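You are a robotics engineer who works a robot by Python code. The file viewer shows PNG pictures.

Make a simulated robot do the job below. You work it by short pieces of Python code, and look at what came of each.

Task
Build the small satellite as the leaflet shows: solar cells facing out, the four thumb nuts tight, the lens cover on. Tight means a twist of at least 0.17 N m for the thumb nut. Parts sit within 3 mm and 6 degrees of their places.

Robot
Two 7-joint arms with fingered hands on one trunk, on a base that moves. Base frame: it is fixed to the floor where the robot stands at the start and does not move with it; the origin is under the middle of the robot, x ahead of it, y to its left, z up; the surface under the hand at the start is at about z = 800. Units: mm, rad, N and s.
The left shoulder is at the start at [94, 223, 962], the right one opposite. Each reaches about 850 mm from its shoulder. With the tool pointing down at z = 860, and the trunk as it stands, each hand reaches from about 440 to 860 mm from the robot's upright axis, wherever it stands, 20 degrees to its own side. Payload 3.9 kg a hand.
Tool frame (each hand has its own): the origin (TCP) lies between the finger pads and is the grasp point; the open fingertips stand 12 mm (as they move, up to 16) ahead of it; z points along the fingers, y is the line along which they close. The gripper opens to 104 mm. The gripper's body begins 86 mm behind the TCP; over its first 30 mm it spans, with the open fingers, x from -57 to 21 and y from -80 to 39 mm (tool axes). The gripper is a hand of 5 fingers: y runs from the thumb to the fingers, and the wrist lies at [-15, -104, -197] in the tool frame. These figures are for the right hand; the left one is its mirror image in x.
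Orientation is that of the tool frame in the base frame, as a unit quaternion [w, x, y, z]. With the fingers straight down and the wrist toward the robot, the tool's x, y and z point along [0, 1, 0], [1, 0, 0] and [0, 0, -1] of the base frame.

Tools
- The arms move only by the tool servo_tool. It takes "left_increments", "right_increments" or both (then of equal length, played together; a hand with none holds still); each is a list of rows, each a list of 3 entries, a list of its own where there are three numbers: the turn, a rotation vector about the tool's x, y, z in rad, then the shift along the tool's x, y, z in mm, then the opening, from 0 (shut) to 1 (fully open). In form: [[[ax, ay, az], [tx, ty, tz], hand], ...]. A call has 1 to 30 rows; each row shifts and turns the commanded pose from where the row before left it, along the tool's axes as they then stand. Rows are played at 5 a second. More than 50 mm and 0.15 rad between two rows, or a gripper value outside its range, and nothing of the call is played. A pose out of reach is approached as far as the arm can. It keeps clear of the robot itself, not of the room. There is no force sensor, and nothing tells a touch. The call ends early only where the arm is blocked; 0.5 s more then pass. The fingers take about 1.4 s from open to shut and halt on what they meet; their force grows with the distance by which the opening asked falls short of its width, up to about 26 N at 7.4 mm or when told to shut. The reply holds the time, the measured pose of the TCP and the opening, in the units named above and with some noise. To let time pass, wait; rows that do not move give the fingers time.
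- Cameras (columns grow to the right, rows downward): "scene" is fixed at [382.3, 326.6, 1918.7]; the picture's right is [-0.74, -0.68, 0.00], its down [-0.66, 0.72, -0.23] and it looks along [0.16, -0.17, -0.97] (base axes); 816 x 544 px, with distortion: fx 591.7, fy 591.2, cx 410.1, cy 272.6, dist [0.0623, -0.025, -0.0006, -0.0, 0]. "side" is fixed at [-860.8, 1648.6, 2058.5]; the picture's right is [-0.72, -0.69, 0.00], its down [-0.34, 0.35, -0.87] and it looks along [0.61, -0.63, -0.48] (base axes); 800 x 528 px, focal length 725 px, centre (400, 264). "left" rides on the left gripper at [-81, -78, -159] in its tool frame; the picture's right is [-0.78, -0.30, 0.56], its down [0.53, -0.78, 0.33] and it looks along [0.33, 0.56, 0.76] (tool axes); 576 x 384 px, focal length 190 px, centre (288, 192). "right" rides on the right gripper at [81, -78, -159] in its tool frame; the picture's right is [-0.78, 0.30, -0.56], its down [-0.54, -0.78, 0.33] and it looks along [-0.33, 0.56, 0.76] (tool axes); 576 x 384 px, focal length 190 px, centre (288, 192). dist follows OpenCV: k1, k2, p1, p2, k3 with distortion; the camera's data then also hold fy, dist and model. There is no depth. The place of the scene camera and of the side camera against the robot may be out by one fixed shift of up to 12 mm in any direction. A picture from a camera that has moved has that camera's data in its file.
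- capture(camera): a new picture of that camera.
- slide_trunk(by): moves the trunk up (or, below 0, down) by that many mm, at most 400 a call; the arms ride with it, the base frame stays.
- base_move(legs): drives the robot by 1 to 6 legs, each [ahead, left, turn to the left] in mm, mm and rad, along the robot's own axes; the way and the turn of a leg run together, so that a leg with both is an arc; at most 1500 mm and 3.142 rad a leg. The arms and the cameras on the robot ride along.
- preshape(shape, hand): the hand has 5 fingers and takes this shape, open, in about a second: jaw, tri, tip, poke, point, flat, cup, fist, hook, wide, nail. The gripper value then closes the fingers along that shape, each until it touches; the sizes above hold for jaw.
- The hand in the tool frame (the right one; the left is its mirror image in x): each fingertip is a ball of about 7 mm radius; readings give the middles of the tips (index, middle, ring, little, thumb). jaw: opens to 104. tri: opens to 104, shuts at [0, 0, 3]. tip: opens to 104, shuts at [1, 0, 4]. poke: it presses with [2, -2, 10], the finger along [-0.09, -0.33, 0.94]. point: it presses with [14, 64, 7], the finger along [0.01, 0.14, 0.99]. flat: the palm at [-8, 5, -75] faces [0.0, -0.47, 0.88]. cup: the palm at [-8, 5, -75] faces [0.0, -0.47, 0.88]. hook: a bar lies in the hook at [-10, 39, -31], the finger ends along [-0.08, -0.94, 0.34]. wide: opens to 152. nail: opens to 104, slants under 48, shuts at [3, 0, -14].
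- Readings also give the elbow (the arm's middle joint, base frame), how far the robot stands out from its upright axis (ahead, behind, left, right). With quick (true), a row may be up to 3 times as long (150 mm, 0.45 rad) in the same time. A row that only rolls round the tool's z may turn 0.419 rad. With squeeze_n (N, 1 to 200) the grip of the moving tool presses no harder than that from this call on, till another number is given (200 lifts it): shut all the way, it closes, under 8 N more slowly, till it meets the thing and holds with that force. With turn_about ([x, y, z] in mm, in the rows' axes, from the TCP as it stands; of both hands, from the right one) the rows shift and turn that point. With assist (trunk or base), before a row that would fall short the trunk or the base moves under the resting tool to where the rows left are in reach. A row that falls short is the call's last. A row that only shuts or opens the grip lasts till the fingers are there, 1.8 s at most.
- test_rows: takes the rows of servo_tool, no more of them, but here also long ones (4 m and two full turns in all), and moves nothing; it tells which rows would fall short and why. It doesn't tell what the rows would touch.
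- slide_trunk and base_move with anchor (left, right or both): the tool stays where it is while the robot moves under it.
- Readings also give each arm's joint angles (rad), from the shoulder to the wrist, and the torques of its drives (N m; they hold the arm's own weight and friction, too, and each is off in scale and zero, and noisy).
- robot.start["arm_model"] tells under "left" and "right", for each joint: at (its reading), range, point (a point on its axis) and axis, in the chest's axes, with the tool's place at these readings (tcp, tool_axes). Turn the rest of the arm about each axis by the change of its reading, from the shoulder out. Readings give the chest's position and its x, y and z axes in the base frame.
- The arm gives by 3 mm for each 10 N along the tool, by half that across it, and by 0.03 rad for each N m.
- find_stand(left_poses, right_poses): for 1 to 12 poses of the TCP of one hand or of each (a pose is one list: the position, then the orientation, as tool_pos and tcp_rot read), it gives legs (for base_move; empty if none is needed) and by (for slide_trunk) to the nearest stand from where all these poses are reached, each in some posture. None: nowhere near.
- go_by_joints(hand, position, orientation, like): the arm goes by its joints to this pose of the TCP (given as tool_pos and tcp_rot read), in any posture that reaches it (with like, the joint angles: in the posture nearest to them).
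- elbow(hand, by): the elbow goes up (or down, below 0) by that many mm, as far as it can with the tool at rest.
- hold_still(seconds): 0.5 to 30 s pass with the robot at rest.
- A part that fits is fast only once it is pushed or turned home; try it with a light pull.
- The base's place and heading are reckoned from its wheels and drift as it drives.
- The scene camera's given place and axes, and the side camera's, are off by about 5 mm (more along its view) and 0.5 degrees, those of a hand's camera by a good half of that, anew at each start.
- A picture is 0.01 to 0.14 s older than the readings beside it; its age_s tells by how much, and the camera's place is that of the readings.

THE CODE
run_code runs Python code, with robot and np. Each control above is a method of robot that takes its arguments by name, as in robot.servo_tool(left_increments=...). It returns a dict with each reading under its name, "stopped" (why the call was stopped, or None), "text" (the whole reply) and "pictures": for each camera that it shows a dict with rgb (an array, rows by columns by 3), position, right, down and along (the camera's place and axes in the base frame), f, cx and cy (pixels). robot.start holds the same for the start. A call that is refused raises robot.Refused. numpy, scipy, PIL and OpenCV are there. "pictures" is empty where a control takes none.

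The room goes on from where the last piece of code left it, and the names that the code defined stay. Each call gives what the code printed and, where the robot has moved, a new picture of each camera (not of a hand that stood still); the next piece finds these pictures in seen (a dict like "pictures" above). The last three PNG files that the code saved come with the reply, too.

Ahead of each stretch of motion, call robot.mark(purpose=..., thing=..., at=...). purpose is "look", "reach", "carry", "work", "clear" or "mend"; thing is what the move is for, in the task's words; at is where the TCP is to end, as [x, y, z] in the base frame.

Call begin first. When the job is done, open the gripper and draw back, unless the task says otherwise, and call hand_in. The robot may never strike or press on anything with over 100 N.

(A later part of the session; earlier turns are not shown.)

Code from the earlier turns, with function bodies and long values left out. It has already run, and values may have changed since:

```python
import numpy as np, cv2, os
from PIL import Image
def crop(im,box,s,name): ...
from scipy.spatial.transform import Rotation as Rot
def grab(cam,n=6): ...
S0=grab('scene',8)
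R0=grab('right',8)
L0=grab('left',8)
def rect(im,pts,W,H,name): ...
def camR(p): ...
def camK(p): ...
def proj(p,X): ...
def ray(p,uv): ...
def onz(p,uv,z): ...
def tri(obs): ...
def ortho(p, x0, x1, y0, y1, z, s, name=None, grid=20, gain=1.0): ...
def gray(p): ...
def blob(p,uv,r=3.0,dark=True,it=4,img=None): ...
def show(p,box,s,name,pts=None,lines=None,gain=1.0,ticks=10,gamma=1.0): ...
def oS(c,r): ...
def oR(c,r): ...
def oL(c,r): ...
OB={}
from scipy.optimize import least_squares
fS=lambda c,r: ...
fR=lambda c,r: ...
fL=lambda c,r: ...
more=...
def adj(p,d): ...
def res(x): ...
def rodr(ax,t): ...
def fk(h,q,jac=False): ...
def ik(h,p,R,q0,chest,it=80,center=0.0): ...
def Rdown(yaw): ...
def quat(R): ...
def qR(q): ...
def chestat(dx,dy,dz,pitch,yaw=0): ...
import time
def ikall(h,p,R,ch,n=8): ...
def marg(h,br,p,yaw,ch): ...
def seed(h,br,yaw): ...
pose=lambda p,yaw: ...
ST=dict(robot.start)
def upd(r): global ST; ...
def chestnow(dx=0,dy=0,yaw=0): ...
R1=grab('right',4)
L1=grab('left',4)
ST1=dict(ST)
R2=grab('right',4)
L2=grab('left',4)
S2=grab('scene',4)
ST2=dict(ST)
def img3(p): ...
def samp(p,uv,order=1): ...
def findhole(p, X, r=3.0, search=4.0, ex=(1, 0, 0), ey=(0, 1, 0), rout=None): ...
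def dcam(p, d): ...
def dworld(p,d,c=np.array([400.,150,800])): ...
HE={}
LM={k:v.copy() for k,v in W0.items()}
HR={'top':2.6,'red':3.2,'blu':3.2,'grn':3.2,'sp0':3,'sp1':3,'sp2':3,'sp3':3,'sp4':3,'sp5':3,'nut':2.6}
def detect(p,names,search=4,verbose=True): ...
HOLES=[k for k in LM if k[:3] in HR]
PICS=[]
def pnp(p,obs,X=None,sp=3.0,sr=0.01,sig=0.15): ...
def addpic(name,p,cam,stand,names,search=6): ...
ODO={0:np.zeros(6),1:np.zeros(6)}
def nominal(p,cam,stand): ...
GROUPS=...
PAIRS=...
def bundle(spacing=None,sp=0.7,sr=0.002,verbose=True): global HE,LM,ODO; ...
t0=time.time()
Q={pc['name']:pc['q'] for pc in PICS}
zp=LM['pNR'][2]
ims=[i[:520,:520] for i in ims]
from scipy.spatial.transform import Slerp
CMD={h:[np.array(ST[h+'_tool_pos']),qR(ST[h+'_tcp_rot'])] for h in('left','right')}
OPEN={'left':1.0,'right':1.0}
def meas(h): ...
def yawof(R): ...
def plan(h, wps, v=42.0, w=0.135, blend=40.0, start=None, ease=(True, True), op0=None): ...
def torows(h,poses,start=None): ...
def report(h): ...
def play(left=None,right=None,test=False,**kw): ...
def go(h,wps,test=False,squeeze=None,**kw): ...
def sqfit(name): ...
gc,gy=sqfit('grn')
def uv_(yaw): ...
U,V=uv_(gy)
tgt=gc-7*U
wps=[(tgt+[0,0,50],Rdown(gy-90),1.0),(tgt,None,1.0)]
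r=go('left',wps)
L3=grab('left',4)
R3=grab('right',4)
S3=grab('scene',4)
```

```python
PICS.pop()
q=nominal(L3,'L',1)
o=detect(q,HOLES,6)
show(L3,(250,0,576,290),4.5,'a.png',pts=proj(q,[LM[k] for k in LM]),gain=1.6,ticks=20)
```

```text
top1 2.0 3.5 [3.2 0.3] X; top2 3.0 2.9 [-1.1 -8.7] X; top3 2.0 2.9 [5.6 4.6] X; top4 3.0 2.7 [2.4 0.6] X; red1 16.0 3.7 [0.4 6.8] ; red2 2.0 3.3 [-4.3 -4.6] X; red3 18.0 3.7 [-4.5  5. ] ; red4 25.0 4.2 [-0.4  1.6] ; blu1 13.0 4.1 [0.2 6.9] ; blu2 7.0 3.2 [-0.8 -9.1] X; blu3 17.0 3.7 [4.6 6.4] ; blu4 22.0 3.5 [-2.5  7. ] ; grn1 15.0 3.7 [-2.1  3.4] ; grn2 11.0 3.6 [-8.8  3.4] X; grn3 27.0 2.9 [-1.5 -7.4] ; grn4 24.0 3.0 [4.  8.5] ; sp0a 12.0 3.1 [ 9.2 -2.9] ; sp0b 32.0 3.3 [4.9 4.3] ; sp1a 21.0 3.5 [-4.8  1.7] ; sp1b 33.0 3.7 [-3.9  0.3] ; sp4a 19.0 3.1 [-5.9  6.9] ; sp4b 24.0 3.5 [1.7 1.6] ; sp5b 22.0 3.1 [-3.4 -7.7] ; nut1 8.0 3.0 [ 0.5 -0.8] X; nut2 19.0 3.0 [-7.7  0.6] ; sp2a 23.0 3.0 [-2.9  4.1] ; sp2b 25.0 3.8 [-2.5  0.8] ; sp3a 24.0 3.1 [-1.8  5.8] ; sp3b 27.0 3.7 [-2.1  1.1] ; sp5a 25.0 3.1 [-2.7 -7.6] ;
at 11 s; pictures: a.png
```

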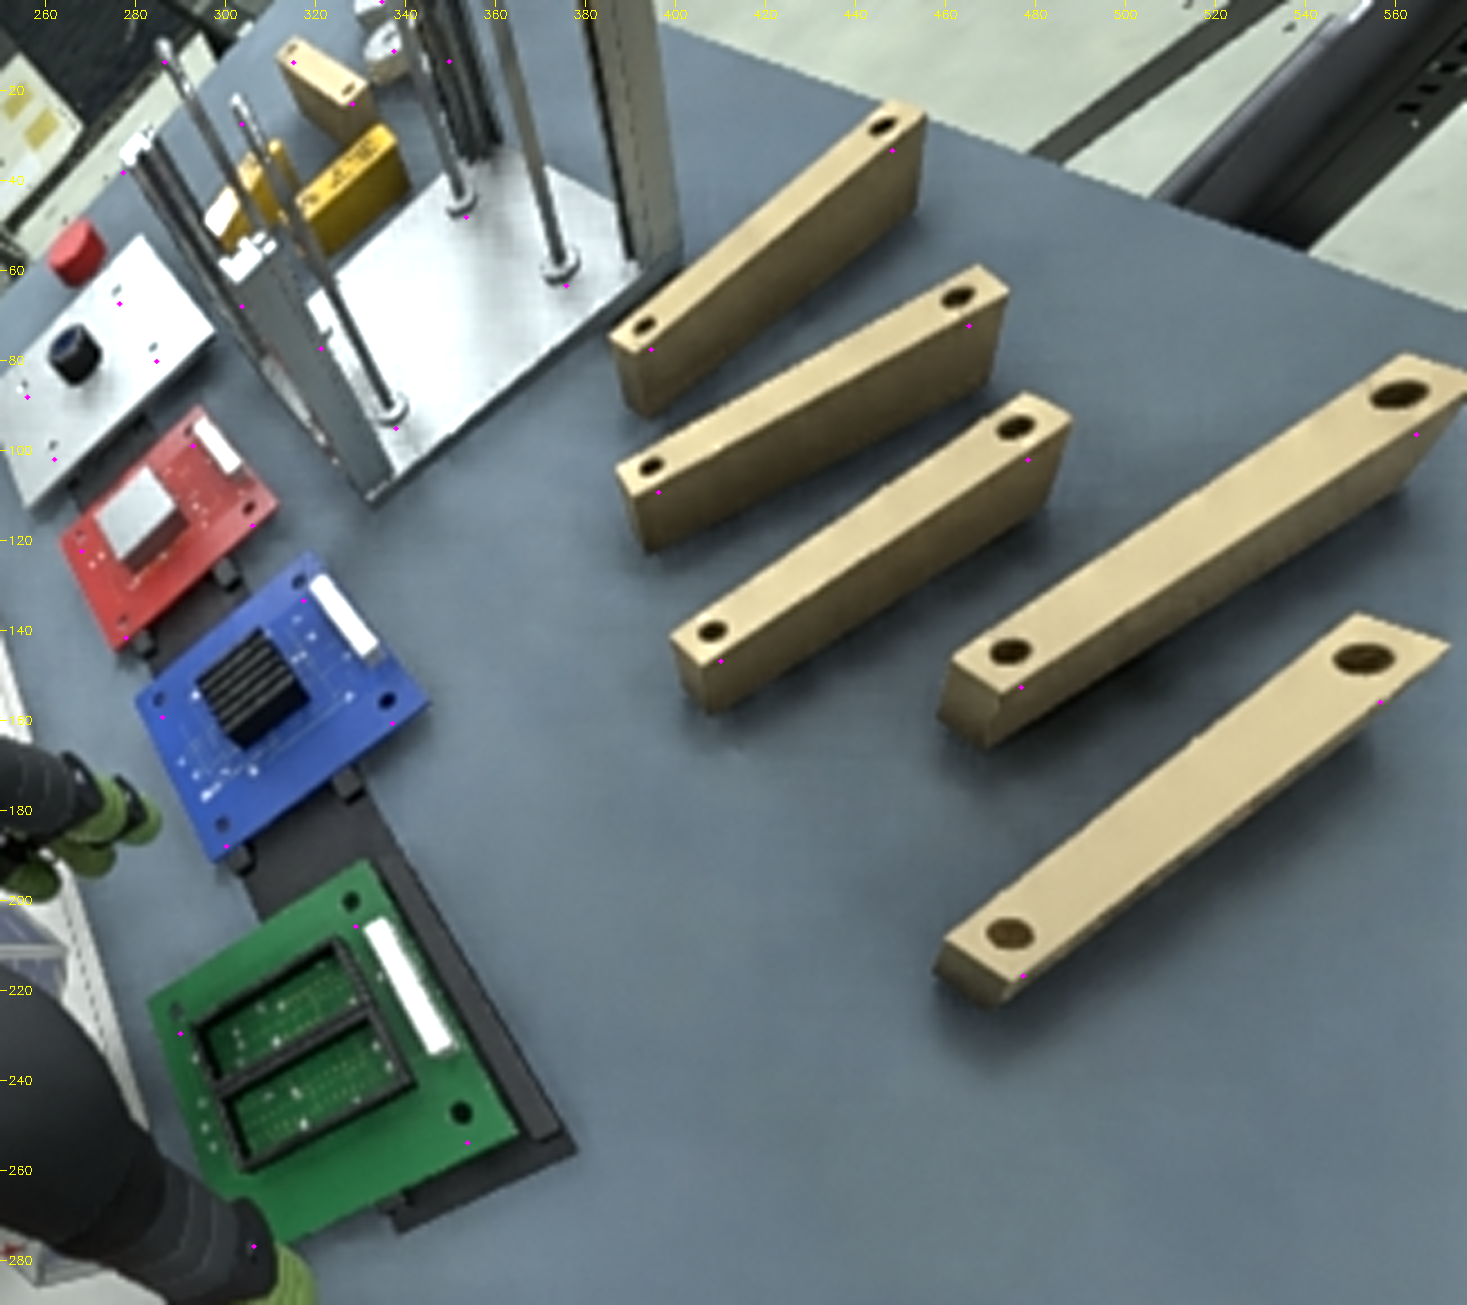

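```python
f=lambda c,r:np.array([250+c/4.5,r/4.5])
seedobs={'grn4':f(351,901),'grn3':f(461,1112),'blu3':f(388,700),'sp5a':f(1009,933),'sp5b':f(1363,659),'sp1a':f(644,326),'sp1b':f(882,126),'top1':f(52,446)}
def addpic(name,p,cam,stand,names,search=6,seedobs=None):
    q=nominal(p,cam,stand); o=seedobs or detect(q,names,search,False); q,d,e=pnp(q,o,sp=8,sr=.03,sig=0.5)
    o=detect(q,names,2.5,False); q2,d2,e=pnp(q,o); o={k:v for k,v in o.items() if e[k]<0.8}
    PICS.append(dict(name=name,p=p,cam=cam,stand=stand,obs=o,q=q2)); print(name,len(o),np.round(np.mean([e[k] for k in o]),2),d.round(4))
addpic('L3',L3,'L',1,HOLES,seedobs=seedobs); print(list(PICS[-1]['obs']))
bundle()
for pc in PICS: 
    e=np.linalg.norm(proj(pc['q'],[LM[k] for k in pc['obs']])-np.array(list(pc['obs'].values())),axis=1); print(pc['name'],e.mean().round(2),e.max().round(2))
print(sqfit('grn'))
```

```text
L3 27 0.18 [ 1.239   7.6562 -1.2377  0.0002  0.0003  0.0006]
['top1', 'top2', 'top3', 'top4', 'red1', 'red3', 'red4', 'blu1', 'blu2', 'blu3', 'blu4', 'grn2', 'grn3', 'grn4', 'sp0a', 'sp0b', 'sp1a', 'sp1b', 'sp4a', 'sp4b', 'sp5b', 'nut2', 'sp2a', 'sp2b', 'sp3a', 'sp3b', 'sp5a']
cost 273.66909316967565 n 662 spacing 68.48608810244433
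S [-8.2598  3.1857  1.8886  0.0053  0.0008 -0.0002]
R [-1.026  -0.4477  1.5745  0.0001 -0.0039  0.0004]
L [ 1.0632  1.6712 -1.7781  0.0008 -0.0066  0.0056]
{0: array([ 0.2912, -0.5131,  0.    ,  0.    ,  0.    ,  0.0002]), 1: array([-0.0693, -0.0047,  0.    ,  0.    ,  0.    , -0.    ])}
R0 [-0.12  0.08 -0.2 ] [-0.1 -0.8 -0.5]
L0 [-0.44 -0.84 -0.61] [ 3.2 -0.  -1.5]
R1 [-0.1   0.17 -0.12] [-0.1 -0.9 -0.7]
L1 [ 0.31 -0.32  0.21] [ 1.1  0.5 -0.7]
R2 [ 0.11 -0.15  0.27] [0.1 1.3 1. ]
L2 [ 0.2  -0.37  0.89] [ 0.5 -1.8 -0.3]
L3 [ 0.5   3.32 -0.94] [-5.5  0.6  3. ]
[806.85, 804.42, 822.72, 809.22, 919.12, 805.04, 896.38, 795.54]
S0 0.12 0.53
S2 0.07 0.16
R0 0.11 0.3
L0 0.17 0.45
R1 0.1 0.21
L1 0.11 0.25
R2 0.1 0.26
L2 0.17 0.26
L3 0.44 1.18
(array([534.27583774, 392.75475918, 804.36797425]), np.float64(5.347570935556369))
at 11 s; pictures: none, as the robot has not moved
```

```python
def camtool(p,st,h):
    R=qR(st[h+'_tcp_rot']); return R.T@(p['position']-np.array(st[h+'_tool_pos'])),(R.T@camR(p))
for n,p,s,h in(('L0',L0,robot.start,'left'),('L1',L1,ST1,'left'),('L2',L2,ST2,'left'),('L3',L3,ST,'left'),('R0',R0,robot.start,'right'),('R1',R1,ST1,'right'),('R2',R2,ST2,'right'),('R3',R3,ST,'right')):
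    a,b=camtool(p,s,h); print(n,p['position'],a.round(1),b.T.round(3).tolist(),p['age_s'])
def tips(st,h): return np.array(st[h+'_tool_pos'])+np.array(st[h+'_fingertips'])@qR(st[h+'_tcp_rot']).T
Sq=dcam(S3,HE['S'])
def circ(c,r,n=32,ex=(1,0,0),ey=(0,1,0)): a=np.linspace(0,2*np.pi,n+1)[:,None]; return np.array(c)+r*(np.cos(a)*np.array(ex)+np.sin(a)*np.array(ey))
def balls(q,X,r=7): return [proj(q,circ(x,r,16,q['right'],q['down'])) for x in X]
a=show(S3,(260,320,370,490),6,None,pts=proj(Sq,[L3['position']]),lines=balls(Sq,tips(ST,'left')),gain=1.6)
b=show(S2,(260,420,460,544),6,None,pts=proj(Sq,[L2['position']]),lines=balls(Sq,tips(ST2,'left')),gain=1.6)
Image.fromarray(a).save('a.png'); Image.fromarray(b).save('b.png')
Rq=nominal(R3,'R',1)
show(R3,(0,0,200,150),6,'c.png',lines=balls(Rq,tips(ST,'left')),gain=1.6)
for s in (robot.start,ST1,ST2,ST):
    ch=(np.array(s['chest position']),np.array(s['chest axes']).T)
    for h in('left','right'):
        p,R,P=fk(h,s[h+'_joint angles']); print(h,(ch[1]@p+ch[0]-s[h+'_tool_pos']).round(1),end=' ')
    print()
```

```text
L0 [ 287.7  222.4 1234.1] [ -81.4  -78.9 -156.9] [[-0.776, -0.297, 0.556], [0.535, -0.777, 0.331], [0.334, 0.555, 0.762]] 0.101
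L1 [ 286.6  222.4 1235.7] [ -81.1  -76.1 -159.1] [[-0.775, -0.297, 0.558], [0.536, -0.777, 0.331], [0.335, 0.556, 0.761]] 0.093
L2 [ 325.3  370.3 1239.8] [ -80.8  -77.3 -160. ] [[-0.776, -0.297, 0.557], [0.536, -0.775, 0.334], [0.333, 0.557, 0.761]] 0.113
L3 [ 440.1  462.9 1037.7] [ -81.6  -76.8 -158.7] [[-0.777, -0.298, 0.555], [0.534, -0.779, 0.33], [0.333, 0.552, 0.764]] 0.107
R0 [ 357.7   54.4 1201.2] [  81.4  -79.1 -159.3] [[-0.776, 0.295, -0.557], [-0.534, -0.777, 0.333], [-0.335, 0.556, 0.761]] 0.096
R1 [ 357.3   54.9 1200.8] [  80.7  -79.1 -160.1] [[-0.777, 0.295, -0.557], [-0.534, -0.777, 0.333], [-0.334, 0.556, 0.761]] 0.088
R2 [ 356.    52.6 1204.3] [  81.7  -78.2 -159.4] [[-0.775, 0.297, -0.558], [-0.536, -0.777, 0.33], [-0.336, 0.555, 0.761]] 0.108
R3 [ 357.    51.6 1203.9] [  80.8  -78.9 -159.2] [[-0.775, 0.295, -0.559], [-0.535, -0.777, 0.331], [-0.337, 0.556, 0.76]] 0.102
left [-3.8 -2.3 -2.7] right [-2.8 -1.4 -2.5] 
left [-0.3 -1.1 -2.5] right [-2.3 -1.8 -3.2] 
left [-0.1 -2.6 -2.4] right [ 0.6 -2.5 -2.7] 
left [-0.8 -1.3 -3. ] right [-0.9 -1.9 -2.9]
at 11 s; pictures: a.png, b.png, c.png
```

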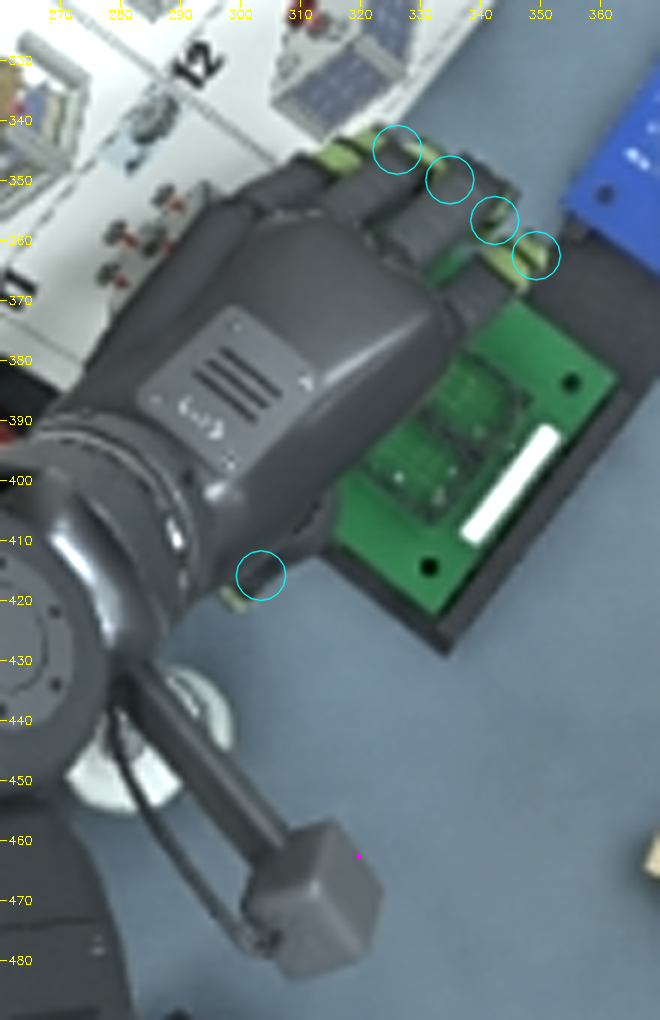

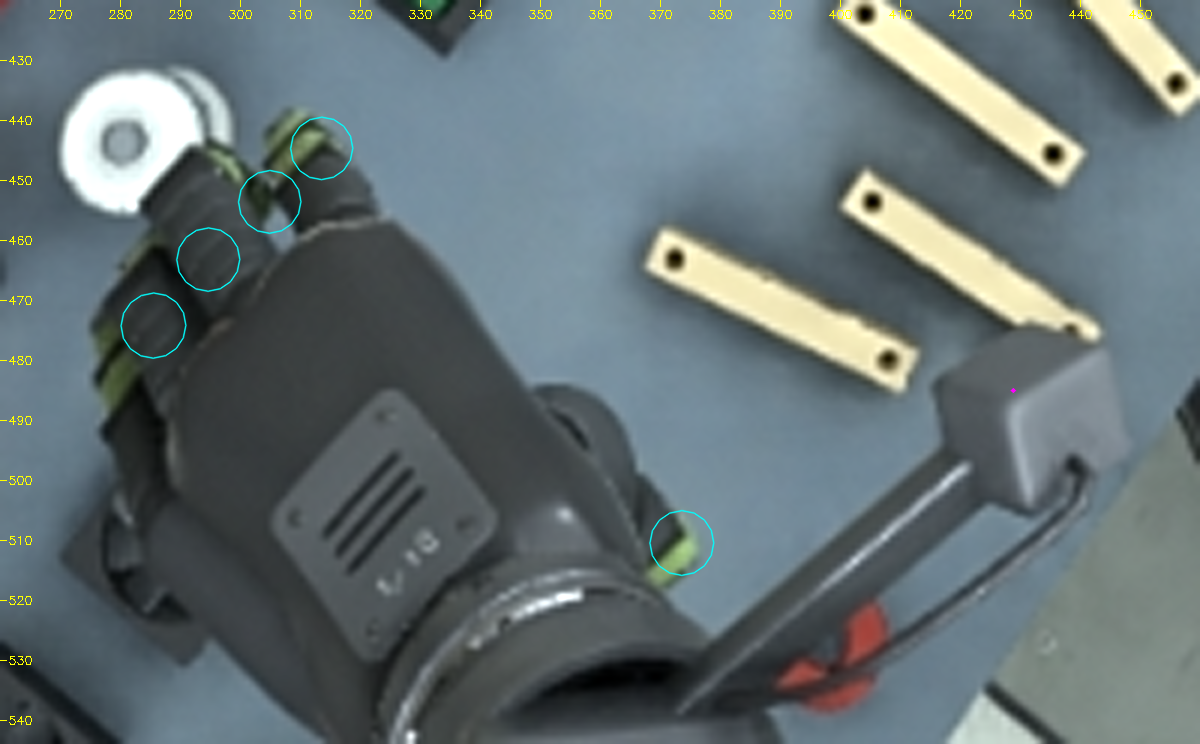

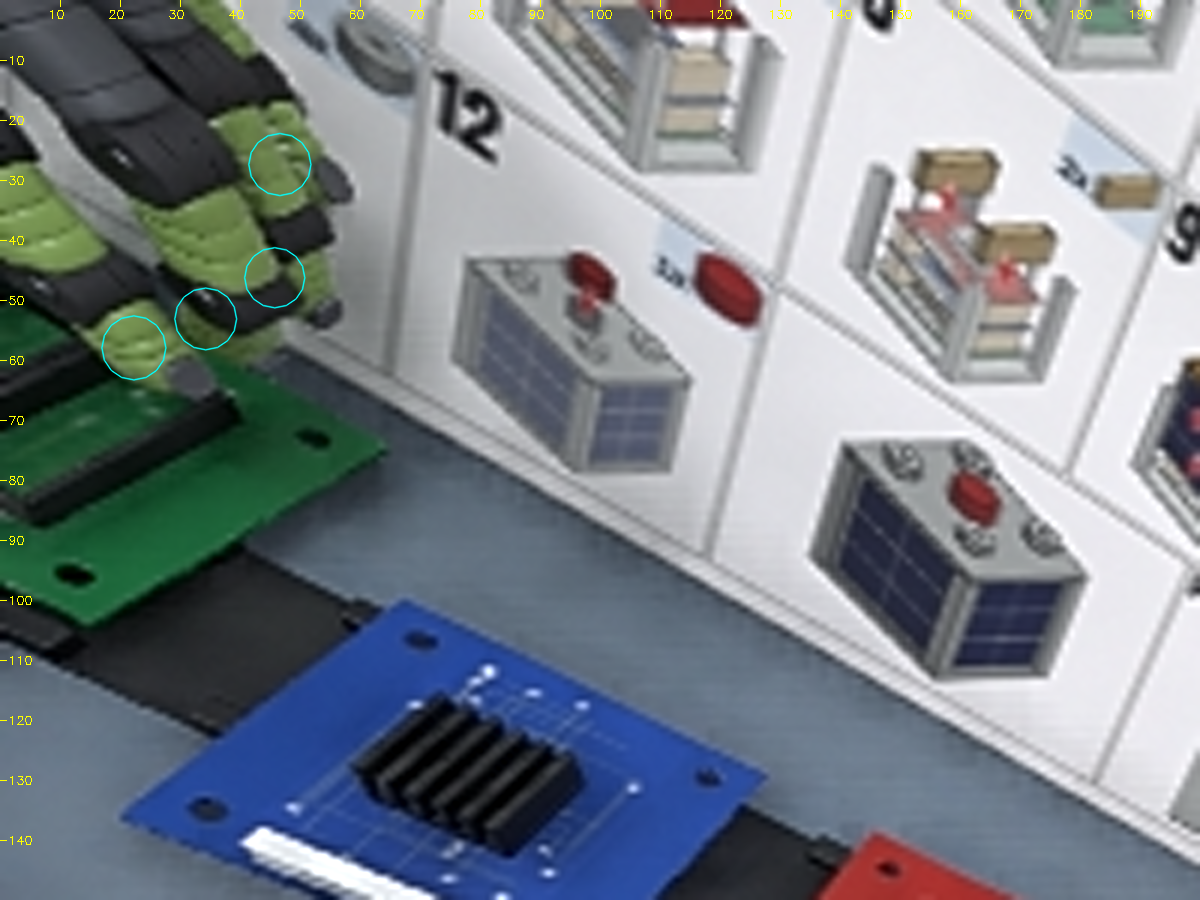

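```python
def bundle(spacing=None,sp=0.7,sr=0.002,verbose=True,she=3.5,nfev=25):
    ks=[k for k in LM if any(k in pc['obs'] for pc in PICS)]; ki={k:i for i,k in enumerate(ks)}
    cs=['S','R','L']; sts=sorted(ODO); hp=[i for i,pc in enumerate(PICS) if pc['cam']!='S']
    ref=max(sts)
    def unpack(x):
        he={c:x[6*i:6*i+6] for i,c in enumerate(cs)}; o=18
        od={s:np.array([x[o+3*i],x[o+3*i+1],0,0,0,x[o+3*i+2]]) for i,s in enumerate(sts)}; o+=3*len(sts)
        nz={j:x[o+6*i:o+6*i+6] for i,j in enumerate(hp)}; o+=6*len(hp)
        return he,od,nz,x[o],x[o+1:].reshape(-1,3)
    def cams(he,od,nz):
        return [dcam(pc['p'],he['S']) if pc['cam']=='S' else dworld(dcam(pc['p'],he[pc['cam']]+nz[j]),od[pc['stand']]) for j,pc in enumerate(PICS)]
    idx=[np.array([ki[k] for k in pc['obs']]) for pc in PICS]; UV=[np.array(list(pc['obs'].values())) for pc in PICS]
    SG=[np.array([0.12 if k[:3] in HR else 0.3 for k in pc['obs']])[:,None] for pc in PICS]
    rob=lambda r:r/(1+(r/3)**2)**0.25
    def f(x):
        he,od,nz,sc,X=unpack(x); r=[]
        for q,i,uv,sg in zip(cams(he,od,nz),idx,UV,SG): r.append(rob((proj(q,X[i])-uv)/sg).ravel())
        r+= [he['S'][:3]/9,he['S'][3:]/.009]+[np.r_[he[c][:3]/she,he[c][3:]/.005] for c in 'RL']
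        r+= [np.r_[od[s][:2]/(0.01 if s==ref else 4),od[s][5]/(1e-5 if s==ref else .01)] for s in sts]
        r+= [np.r_[nz[j][:3]/sp,nz[j][3:]/sr] for j in hp]
        for g in GROUPS:
            z=np.array([X[ki[k],2] for k in g if k in ki]); r.append((z-z.mean())/0.15)
        r.append(np.array([(np.linalg.norm(X[ki[a]]-X[ki[b]])-sc)/0.1 for a,b in PAIRS if a in ki and b in ki]))
        for s in ('FR','FL','NR','NL'): r.append((X[ki['t'+s]]-X[ki['b'+s]])[:2]/0.2)
        r.append([(sc-(spacing or 68))/(0.01 if spacing else 5)])
        return np.concatenate(r)
    x0=np.r_[np.concatenate([HE[c] for c in cs]),np.concatenate([ODO[s][[0,1,5]] for s in sts]),np.concatenate([PICS[j].get('nz',np.zeros(6)) for j in hp]),68.3,np.array([LM[k] for k in ks]).ravel()]
    s=least_squares(f,x0,method='lm',x_scale='jac',max_nfev=nfev*len(x0))
    he,od,nz,sc,X=unpack(s.x); HE.update(he); ODO.update(od); LM.update(dict(zip(ks,X)))
    for pc,q in zip(PICS,cams(he,od,nz)): pc['q']=q
    for j in hp: PICS[j]['nz']=nz[j]
    if verbose:
        print('cost',s.cost,'n',len(s.fun),'spacing',sc)
        for c in cs: print(c,HE[c].round(4))
        print({k:v.round(4) for k,v in ODO.items()})
        for j in hp: print(PICS[j]['name'],nz[j][:3].round(2),(nz[j][3:]*1000).round(1))
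        print([round(float(np.mean([LM[k][2] for k in g])),2) for g in GROUPS])
t0=time.time(); bundle(); print(time.time()-t0); print(sqfit('grn'))
def toolcam(cam):
    p,s,h=(R0,robot.start,'right') if cam=='R' else (L3,ST,'left')
    sg=1 if cam=='R' else -1
    q=dict(f=p['f'],cx=p['cx'],cy=p['cy'],position=np.array([81.2*sg,-78,-159.]),right=np.array([-.776,.2965*sg,-.557*sg]),down=np.array([-.535*sg,-.777,.3315]),along=np.array([-.334*sg,.556,.761]))
    return dcam(q,HE[cam])
a=show(L3,(230,150,350,320),6,None,lines=balls(toolcam('L'),np.array(ST['left_fingertips'])),gain=1.8)
b=show(R3,(230,150,350,320),6,None,lines=balls(toolcam('R'),np.array(ST['right_fingertips'])),gain=1.8)
Image.fromarray(np.hstack([a,b])).save('a.png')
```

```text
cost 96.82402400973633 n 662 spacing 67.8014117732581
S [-1.8959  2.6145  7.1177  0.0035 -0.0011 -0.0011]
R [-1.0427  1.8384 -0.9566  0.0018 -0.0037  0.0005]
L [ 2.4826  0.5383 -4.1387  0.0003 -0.0058  0.0044]
{0: array([-0.2792, -0.6165,  0.    ,  0.    ,  0.    ,  0.0011]), 1: array([ 0.,  0.,  0.,  0.,  0., -0.])}
R0 [-0.01 -0.31 -0.18] [-0.5 -0.8 -0.5]
L0 [-0.84 -0.6  -1.19] [ 1.6 -0.9 -0. ]
R1 [0.04 0.2  0.04] [ 0.1 -1.1 -0.1]
L1 [0.23 0.15 0.18] [-0.2 -0.3  0.6]
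R2 [-0.07  0.18  0.09] [0.7 1.3 0.7]
L2 [0.73 0.31 0.93] [-1.6  0.6 -0.1]
L3 [-0.01  0.16 -0.08] [ 0.3 -0.4  0.2]
[812.6, 809.89, 827.83, 815.13, 923.74, 810.72, 901.31, 801.11]
11.835798263549805
(array([529.18887166, 389.50282687, 809.8237465 ]), np.float64(5.42237913809046))
at 11 s; pictures: a.png
```

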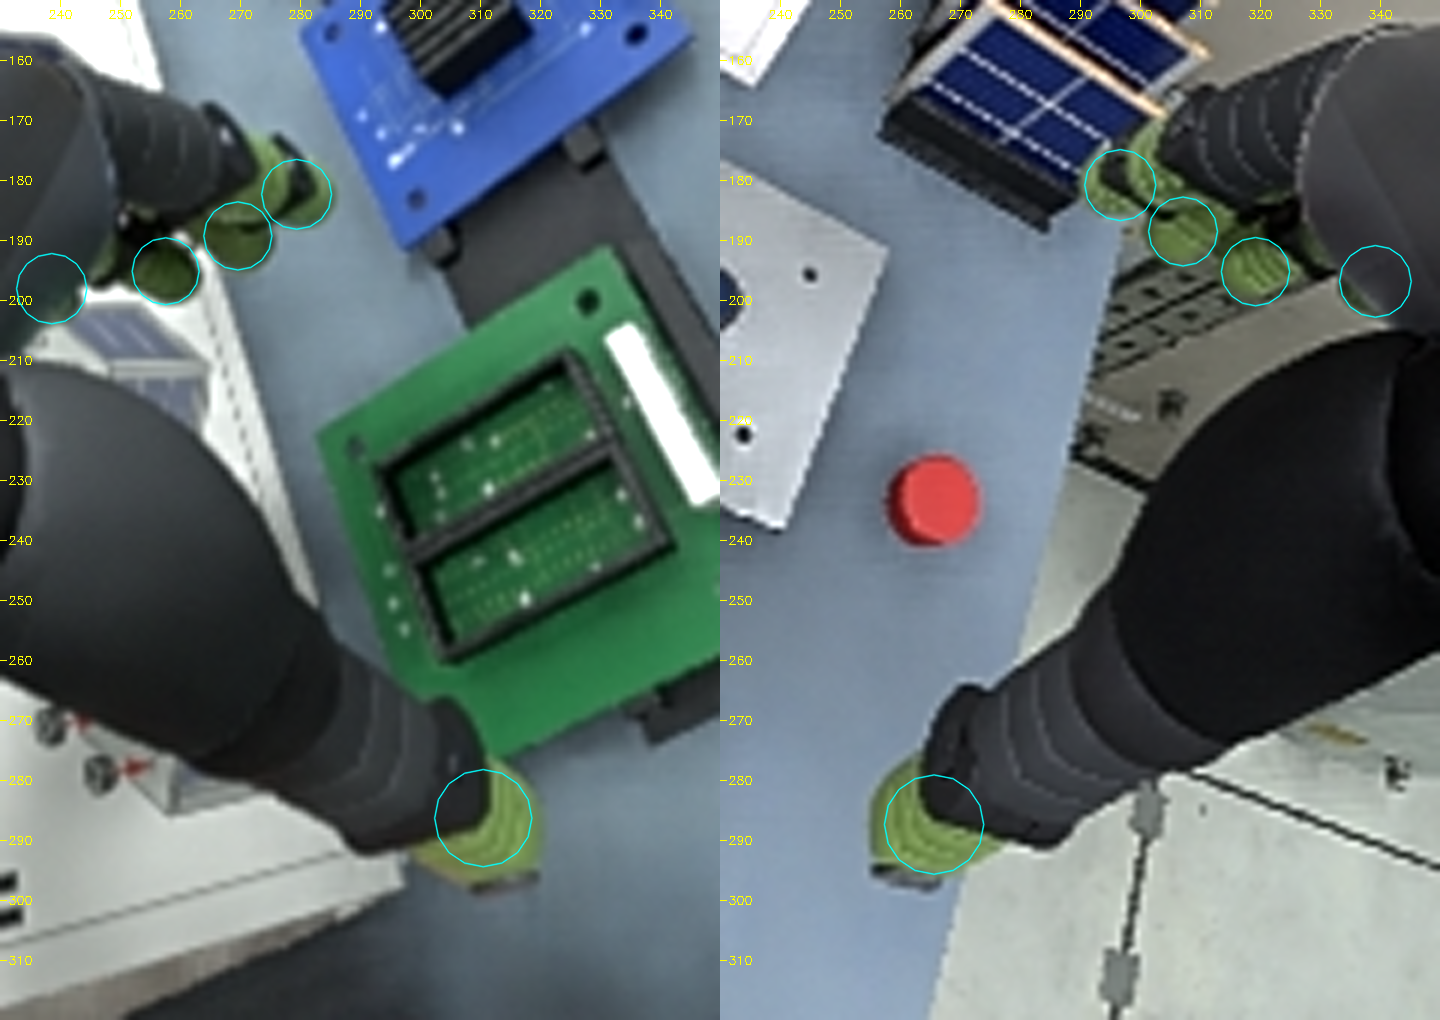

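```python
bundle(68); Q={pc['name']:pc['q'] for pc in PICS}
gc,gy=sqfit('grn'); print(gc,gy)
def orthoF(p,c,yaw,half,z,s,name=None,grid=10,gain=1.0,gamma=1.0,off=(0,0),lines=None):
    # view of plane z in an object's axes: up=+u, left=+v
    U,V=uv_(yaw); hu,hv=(half,half) if np.isscalar(half) else half
    us=off[0]+hu-(np.arange(int(2*hu*s))+.5)/s; vs=off[1]+hv-(np.arange(int(2*hv*s))+.5)/s
    VV,UU=np.meshgrid(vs,us); X=np.r_[c[:2],z]+UU.ravel()[:,None]*U+VV.ravel()[:,None]*V
    uv=proj(p,X).reshape(len(us),len(vs),2).astype(np.float32)-0.5
    o=cv2.remap(img3(p),uv[...,0],uv[...,1],cv2.INTER_CUBIC)
    o=np.clip(255*(np.clip(o*gain,0,255)/255)**gamma,0,255).astype(np.uint8).copy()
    if grid:
        for u in np.arange(np.ceil((off[0]-hu)/grid)*grid,off[0]+hu,grid):
            r=int((off[0]+hu-u)*s); cv2.putText(o,str(int(u)),(2,r+4),0,.4,(255,255,0),1)
            for v in np.arange(np.ceil((off[1]-hv)/grid)*grid,off[1]+hv,grid): cv2.circle(o,(int((off[1]+hv-v)*s),r),1,(255,255,0),-1)
        for v in np.arange(np.ceil((off[1]-hv)/grid)*grid,off[1]+hv,grid): cv2.putText(o,str(int(v)),(int((off[1]+hv-v)*s)-10,12),0,.4,(255,255,0),1)
    if lines is not None:
        for L in lines:
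            col=(0,255,255)
            if isinstance(L,tuple): L,col=L
            L=np.array(L); d=L-p['position']; Y=p['position']+d*((z-p['position'][2])/d[:,2:3])-np.r_[c[:2],z]
            pts=np.c_[(off[1]+hv-Y@V)*s-.5,(off[0]+hu-Y@U)*s-.5]
            cv2.polylines(o,[np.int32(np.round(pts*16))],False,col,1,cv2.LINE_AA,4)
    if name: Image.fromarray(o).save(name)
    return o
a=orthoF(Q['L3'],gc,gy,65,gc[2],6,gain=2,gamma=.8); b=orthoF(Q['S2'],gc,gy,65,gc[2],6,gain=2,gamma=.8)
Image.fromarray(np.hstack([a,b])).save('a.png')
a=orthoF(Q['L3'],gc,gy,65,gc[2]+6,6,gain=2,gamma=.8); b=orthoF(Q['L2'],gc,gy,65,gc[2],6,gain=2,gamma=.8)
Image.fromarray(np.hstack([a,b])).save('b.png')
show(L3,(275,165,385,285),11,'c.png',gain=2.5,gamma=.8)
```

```text
cost 97.15596383588054 n 662 spacing 67.99966541413468
S [-1.7103  2.3838  5.2099  0.0035 -0.0012 -0.0011]
R [-0.7458  2.3441 -0.8011  0.0018 -0.0037  0.0006]
L [ 2.6712  0.9525 -4.235   0.0004 -0.0059  0.0044]
{0: array([-0.3182, -0.8253,  0.    ,  0.    ,  0.    ,  0.0012]), 1: array([ 0.,  0.,  0.,  0.,  0., -0.])}
R0 [-0.05 -0.33 -0.18] [-0.5 -0.8 -0.4]
L0 [-0.87 -0.67 -1.31] [ 1.7 -0.8 -0. ]
R1 [-0.    0.17  0.04] [ 0.1 -1.1 -0.1]
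L1 [0.2  0.1  0.07] [-0.1 -0.2  0.6]
R2 [0.03 0.26 0.11] [0.7 1.3 0.6]
L2 [0.56 0.3  0.87] [-1.6  0.5 -0.1]
L3 [0.21 0.31 0.2 ] [ 0.1 -0.3  0.3]
[811.37, 808.66, 826.64, 813.88, 922.82, 809.48, 900.32, 799.87]
[529.47469601 389.75327849 808.5937766 ] 5.423281135881904
at 11 s; pictures: a.png, b.png, c.png
```

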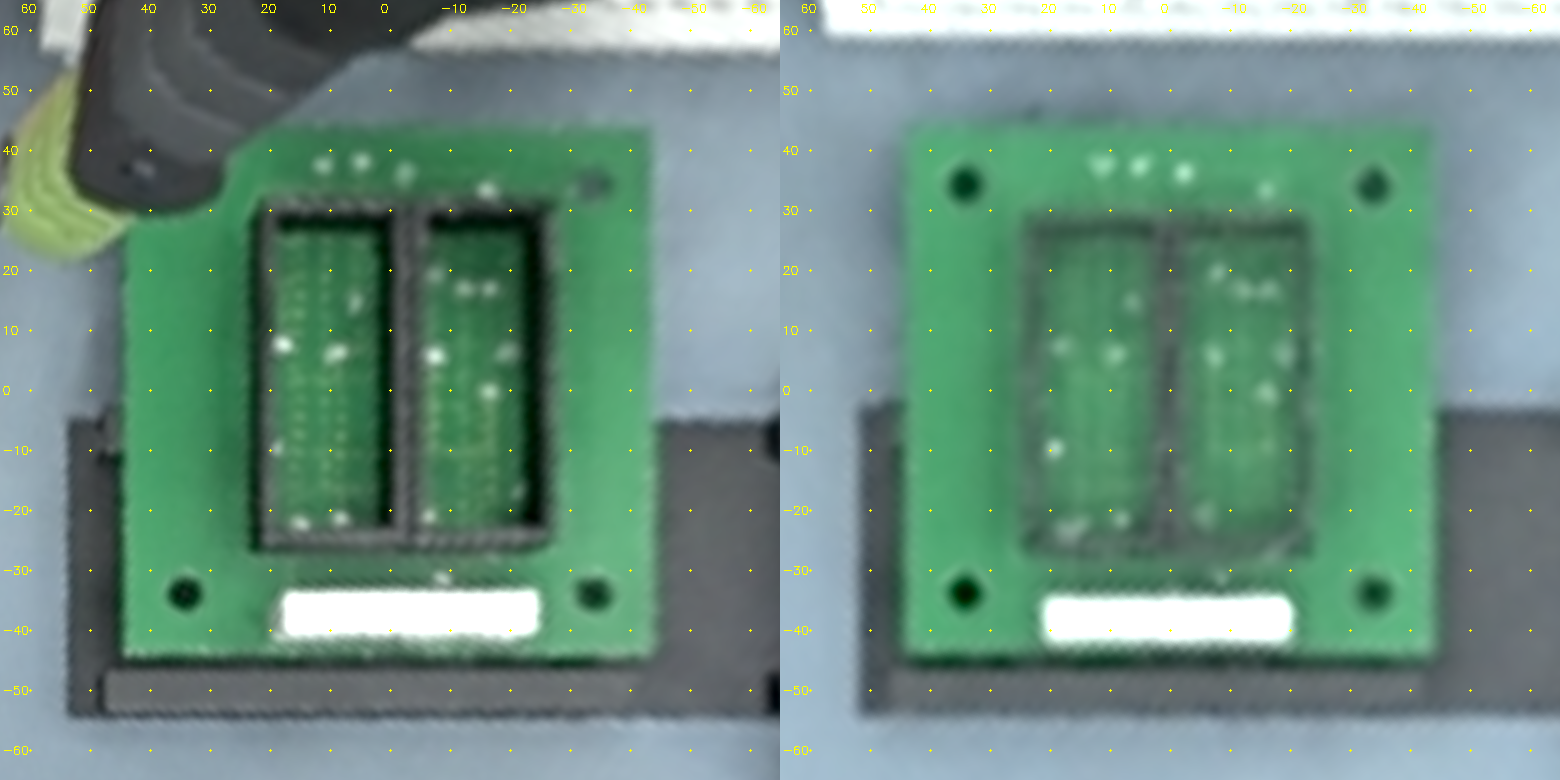

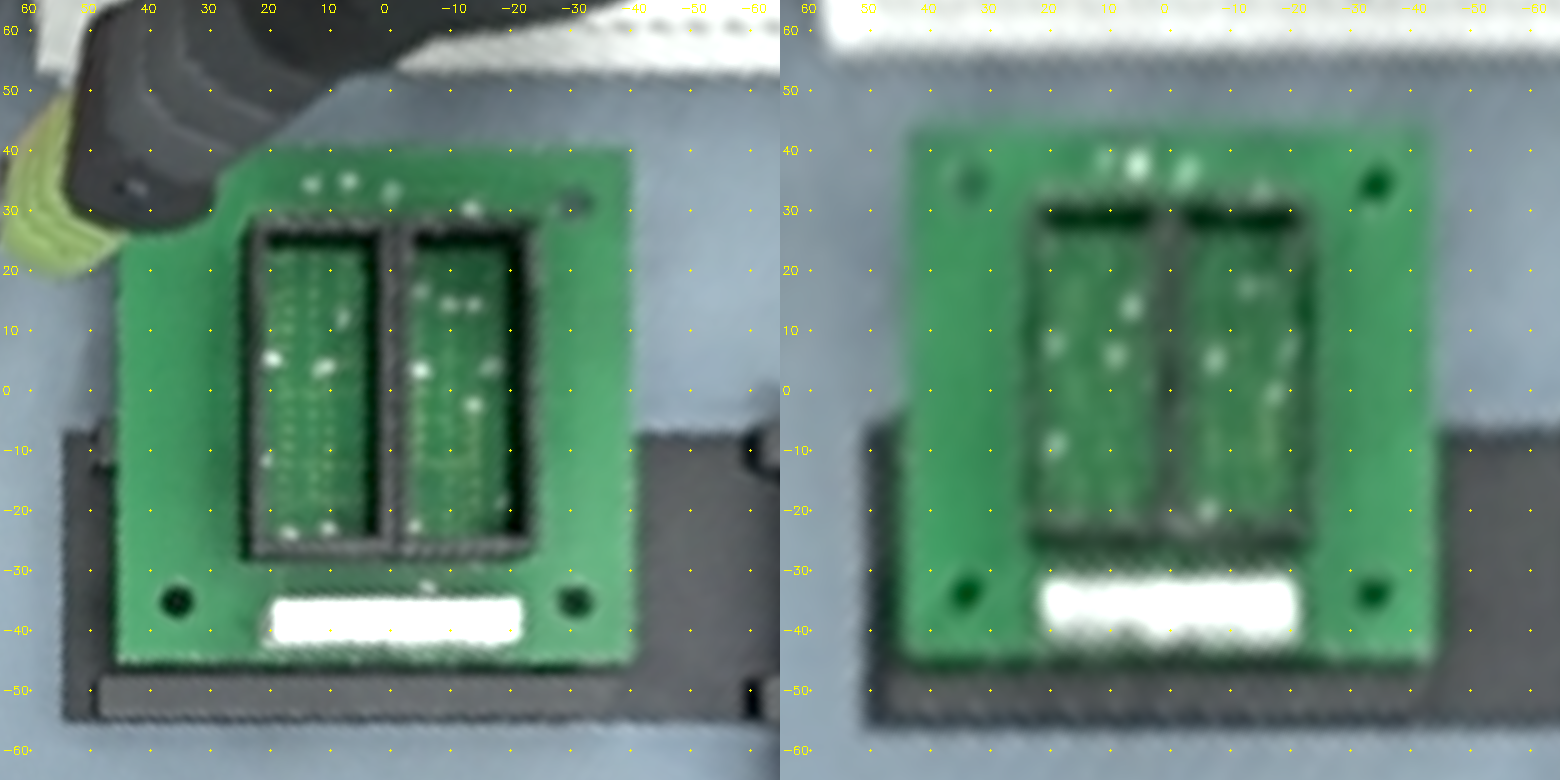

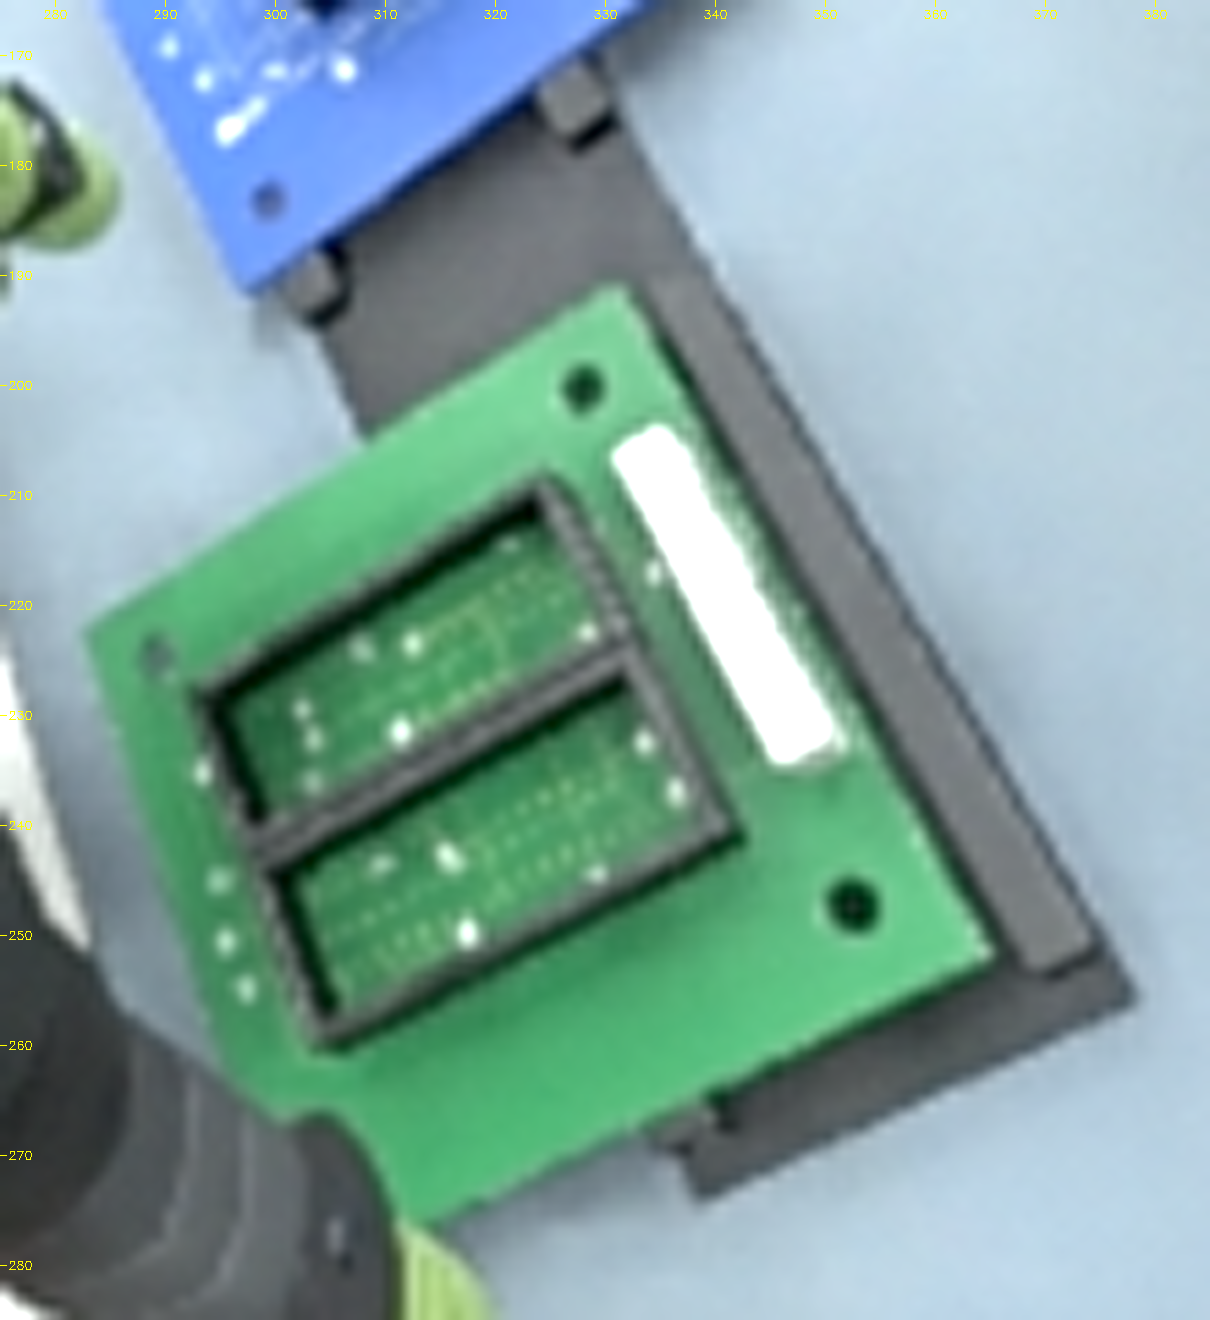

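```python
def edgefit(p,A,B,z,k=3.0,n=12,pol=0):
    # returns image points of the strongest edge near the projected segment
    A=np.r_[A[:2],z];B=np.r_[B[:2],z]; t=np.linspace(0,1,n)[:,None]; uv=proj(p,A+(B-A)*t); d=uv[-1]-uv[0]; d/=np.linalg.norm(d); nn=np.array([-d[1],d[0]])
    s=np.arange(-k,k+.01,.1); I=samp(p,uv[:,None]+s[None,:,None]*nn,3).mean(0); g=np.linalg.norm(np.gradient(I,axis=0),axis=1)
    return uv+s[g.argmax()]*nn
U,V=uv_(gy)
for nm,a,b in(('mat far edge between green and blue',(-3.5,-49),(-3.5,-58)),('mat left end',(-18,52),(-42,52)),('mat near edge',(-53,-47),(-53,-58))):
    for z in (800,802,804):
        o=[]
        for n in('L3','L2','L1','S2','S0','R2'):
            A=gc+a[0]*U+a[1]*V;B=gc+b[0]*U+b[1]*V
            if proj(Q[n],A)[0,0]<5: continue
            e=edgefit(Q[n],A,B,802,2.2); X=onz(Q[n],e.mean(0),z)-gc; o.append((n,round(float(X@(U if a[0]==b[0] else V)),1)))
        print(nm,z,o)
a=orthoF(Q['L3'],gc,gy,(40,35),806,9,gain=2.5,gamma=.8,off=(-20,-70)); b=orthoF(Q['S2'],gc,gy,(40,35),806,9,gain=2.5,gamma=.8,off=(-20,-70))
Image.fromarray(np.hstack([a,b])).save('a.png')
```

```text
mat far edge between green and blue 800 [('L3', -1.9), ('L2', -2.3), ('L1', -1.7), ('S2', -1.7), ('S0', -1.7), ('R2', -1.6)]
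mat far edge between green and blue 802 [('L3', -2.6), ('L2', -3.3), ('L1', -2.9), ('S2', -2.0), ('S0', -2.0), ('R2', -2.6)]
mat far edge between green and blue 804 [('L3', -3.2), ('L2', -4.2), ('L1', -4.1), ('S2', -2.3), ('S0', -2.3), ('R2', -3.6)]
mat left end 800 [('L3', 52.6), ('L2', 52.0), ('L1', 52.6), ('S2', 52.7), ('S0', 52.7)]
mat left end 802 [('L3', 52.9), ('L2', 51.8), ('L1', 51.7), ('S2', 52.5), ('S0', 52.5)]
mat left end 804 [('L3', 53.2), ('L2', 51.5), ('L1', 50.8), ('S2', 52.3), ('S0', 52.3)]
mat near edge 800 [('L3', -53.8), ('L2', -53.8), ('L1', -54.0), ('S2', -53.7), ('S0', -53.7), ('R2', -54.1)]
mat near edge 802 [('L3', -54.1), ('L2', -54.5), ('L1', -54.9), ('S2', -53.9), ('S0', -53.9), ('R2', -54.9)]
mat near edge 804 [('L3', -54.4), ('L2', -55.2), ('L1', -55.9), ('S2', -54.1), ('S0', -54.1), ('R2', -55.6)]
at 11 s; pictures: a.png
```

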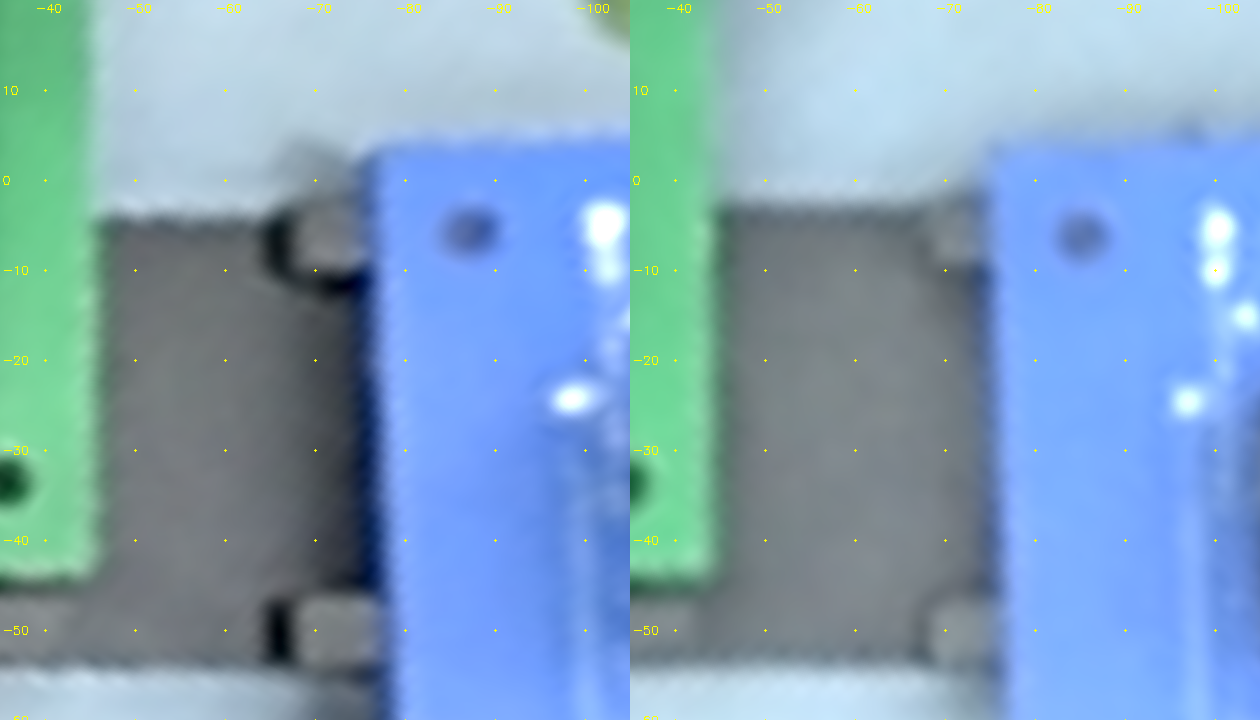

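```python
def toolcam(cam):
    sg=1 if cam=='R' else -1
    q=dict(f=190.4,cx=288.,cy=192.,position=np.array([81.2*sg,-78.05,-159.1]),right=np.array([-.776,.2965*sg,-.557*sg]),down=np.array([-.535*sg,-.777,.3315]),along=np.array([-.3345*sg,.5555,.7612]))
    return dcam(q,HE[cam])
def toolfrom(q,cam):
    t=toolcam(cam); R=camR(q)@camR(t).T; return q['position']-R@t['position'],R
def offs(h,q):
    p,R=toolfrom(q,h[0].upper()); e=Rot.from_matrix(R@CMD[h][1].T).as_rotvec()
    print(h,'seen',p.round(1),'yaw %.2f'%yawof(R),'minus cmd',(p-CMD[h][0]).round(1),(e*1000).round(1)); return p-CMD[h][0],e
d,e=offs('left',Q['L3'])
def Ry(deg): return Rot.from_euler('y',deg,degrees=True).as_matrix()
def Rx(deg): return Rot.from_euler('x',deg,degrees=True).as_matrix()
def Rz(deg): return Rot.from_euler('z',deg,degrees=True).as_matrix()
ZT=799.9
Rg=Rdown(gy-90)@Ry(-4)
pg=gc-19*U; pg[2]=ZT+13.0
pg=pg-d
robot.mark(purpose='reach',thing='green board',at=pg.tolist())
go('left',[(pg+[0,0,25],Rg,0.97,25),(pg,None,None,12)],blend=10)
L4=grab('left',4); print(ST['left_fingertips'])
addpic('L4',L4,'L',1,HOLES,4); offs('left',PICS[-1]['q'])
show(L4,(220,120,420,330),6,'a.png',gain=2,gamma=.85,lines=balls(toolcam('L'),np.array(ST['left_fingertips'])))
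```

```text
left seen [527.8 392.6 878.1] yaw -84.83 minus cmd [ 0.5  0.5 -1.9] [-0.3  1.4 -2.3]
t 12.7 left pos [510.2 386.  813.5] yaw -84.7 err [ 0.1 -1.5 -1.3] rot [-1. -4. -3.] grip 93.9 q [ 1.3   0.88 -1.66  1.36  2.13 -0.99 -1.28]
[[-5.8, 57.3, 3.1], [11.0, 58.2, 4.2], [27.6, 57.5, -0.3], [43.3, 55.2, -18.0], [0.4, -57.8, 2.1]]
L4 19 0.15 [ 0.4197 -1.9738  0.8096 -0.0026  0.0012 -0.001 ]
left seen [510.2 386.1 814.6] yaw -84.80 minus cmd [ 0.1 -1.4 -0.2] [ 0.7 -1.3 -3.8]
at 13 s; pictures: scene, left, side, a.png
```

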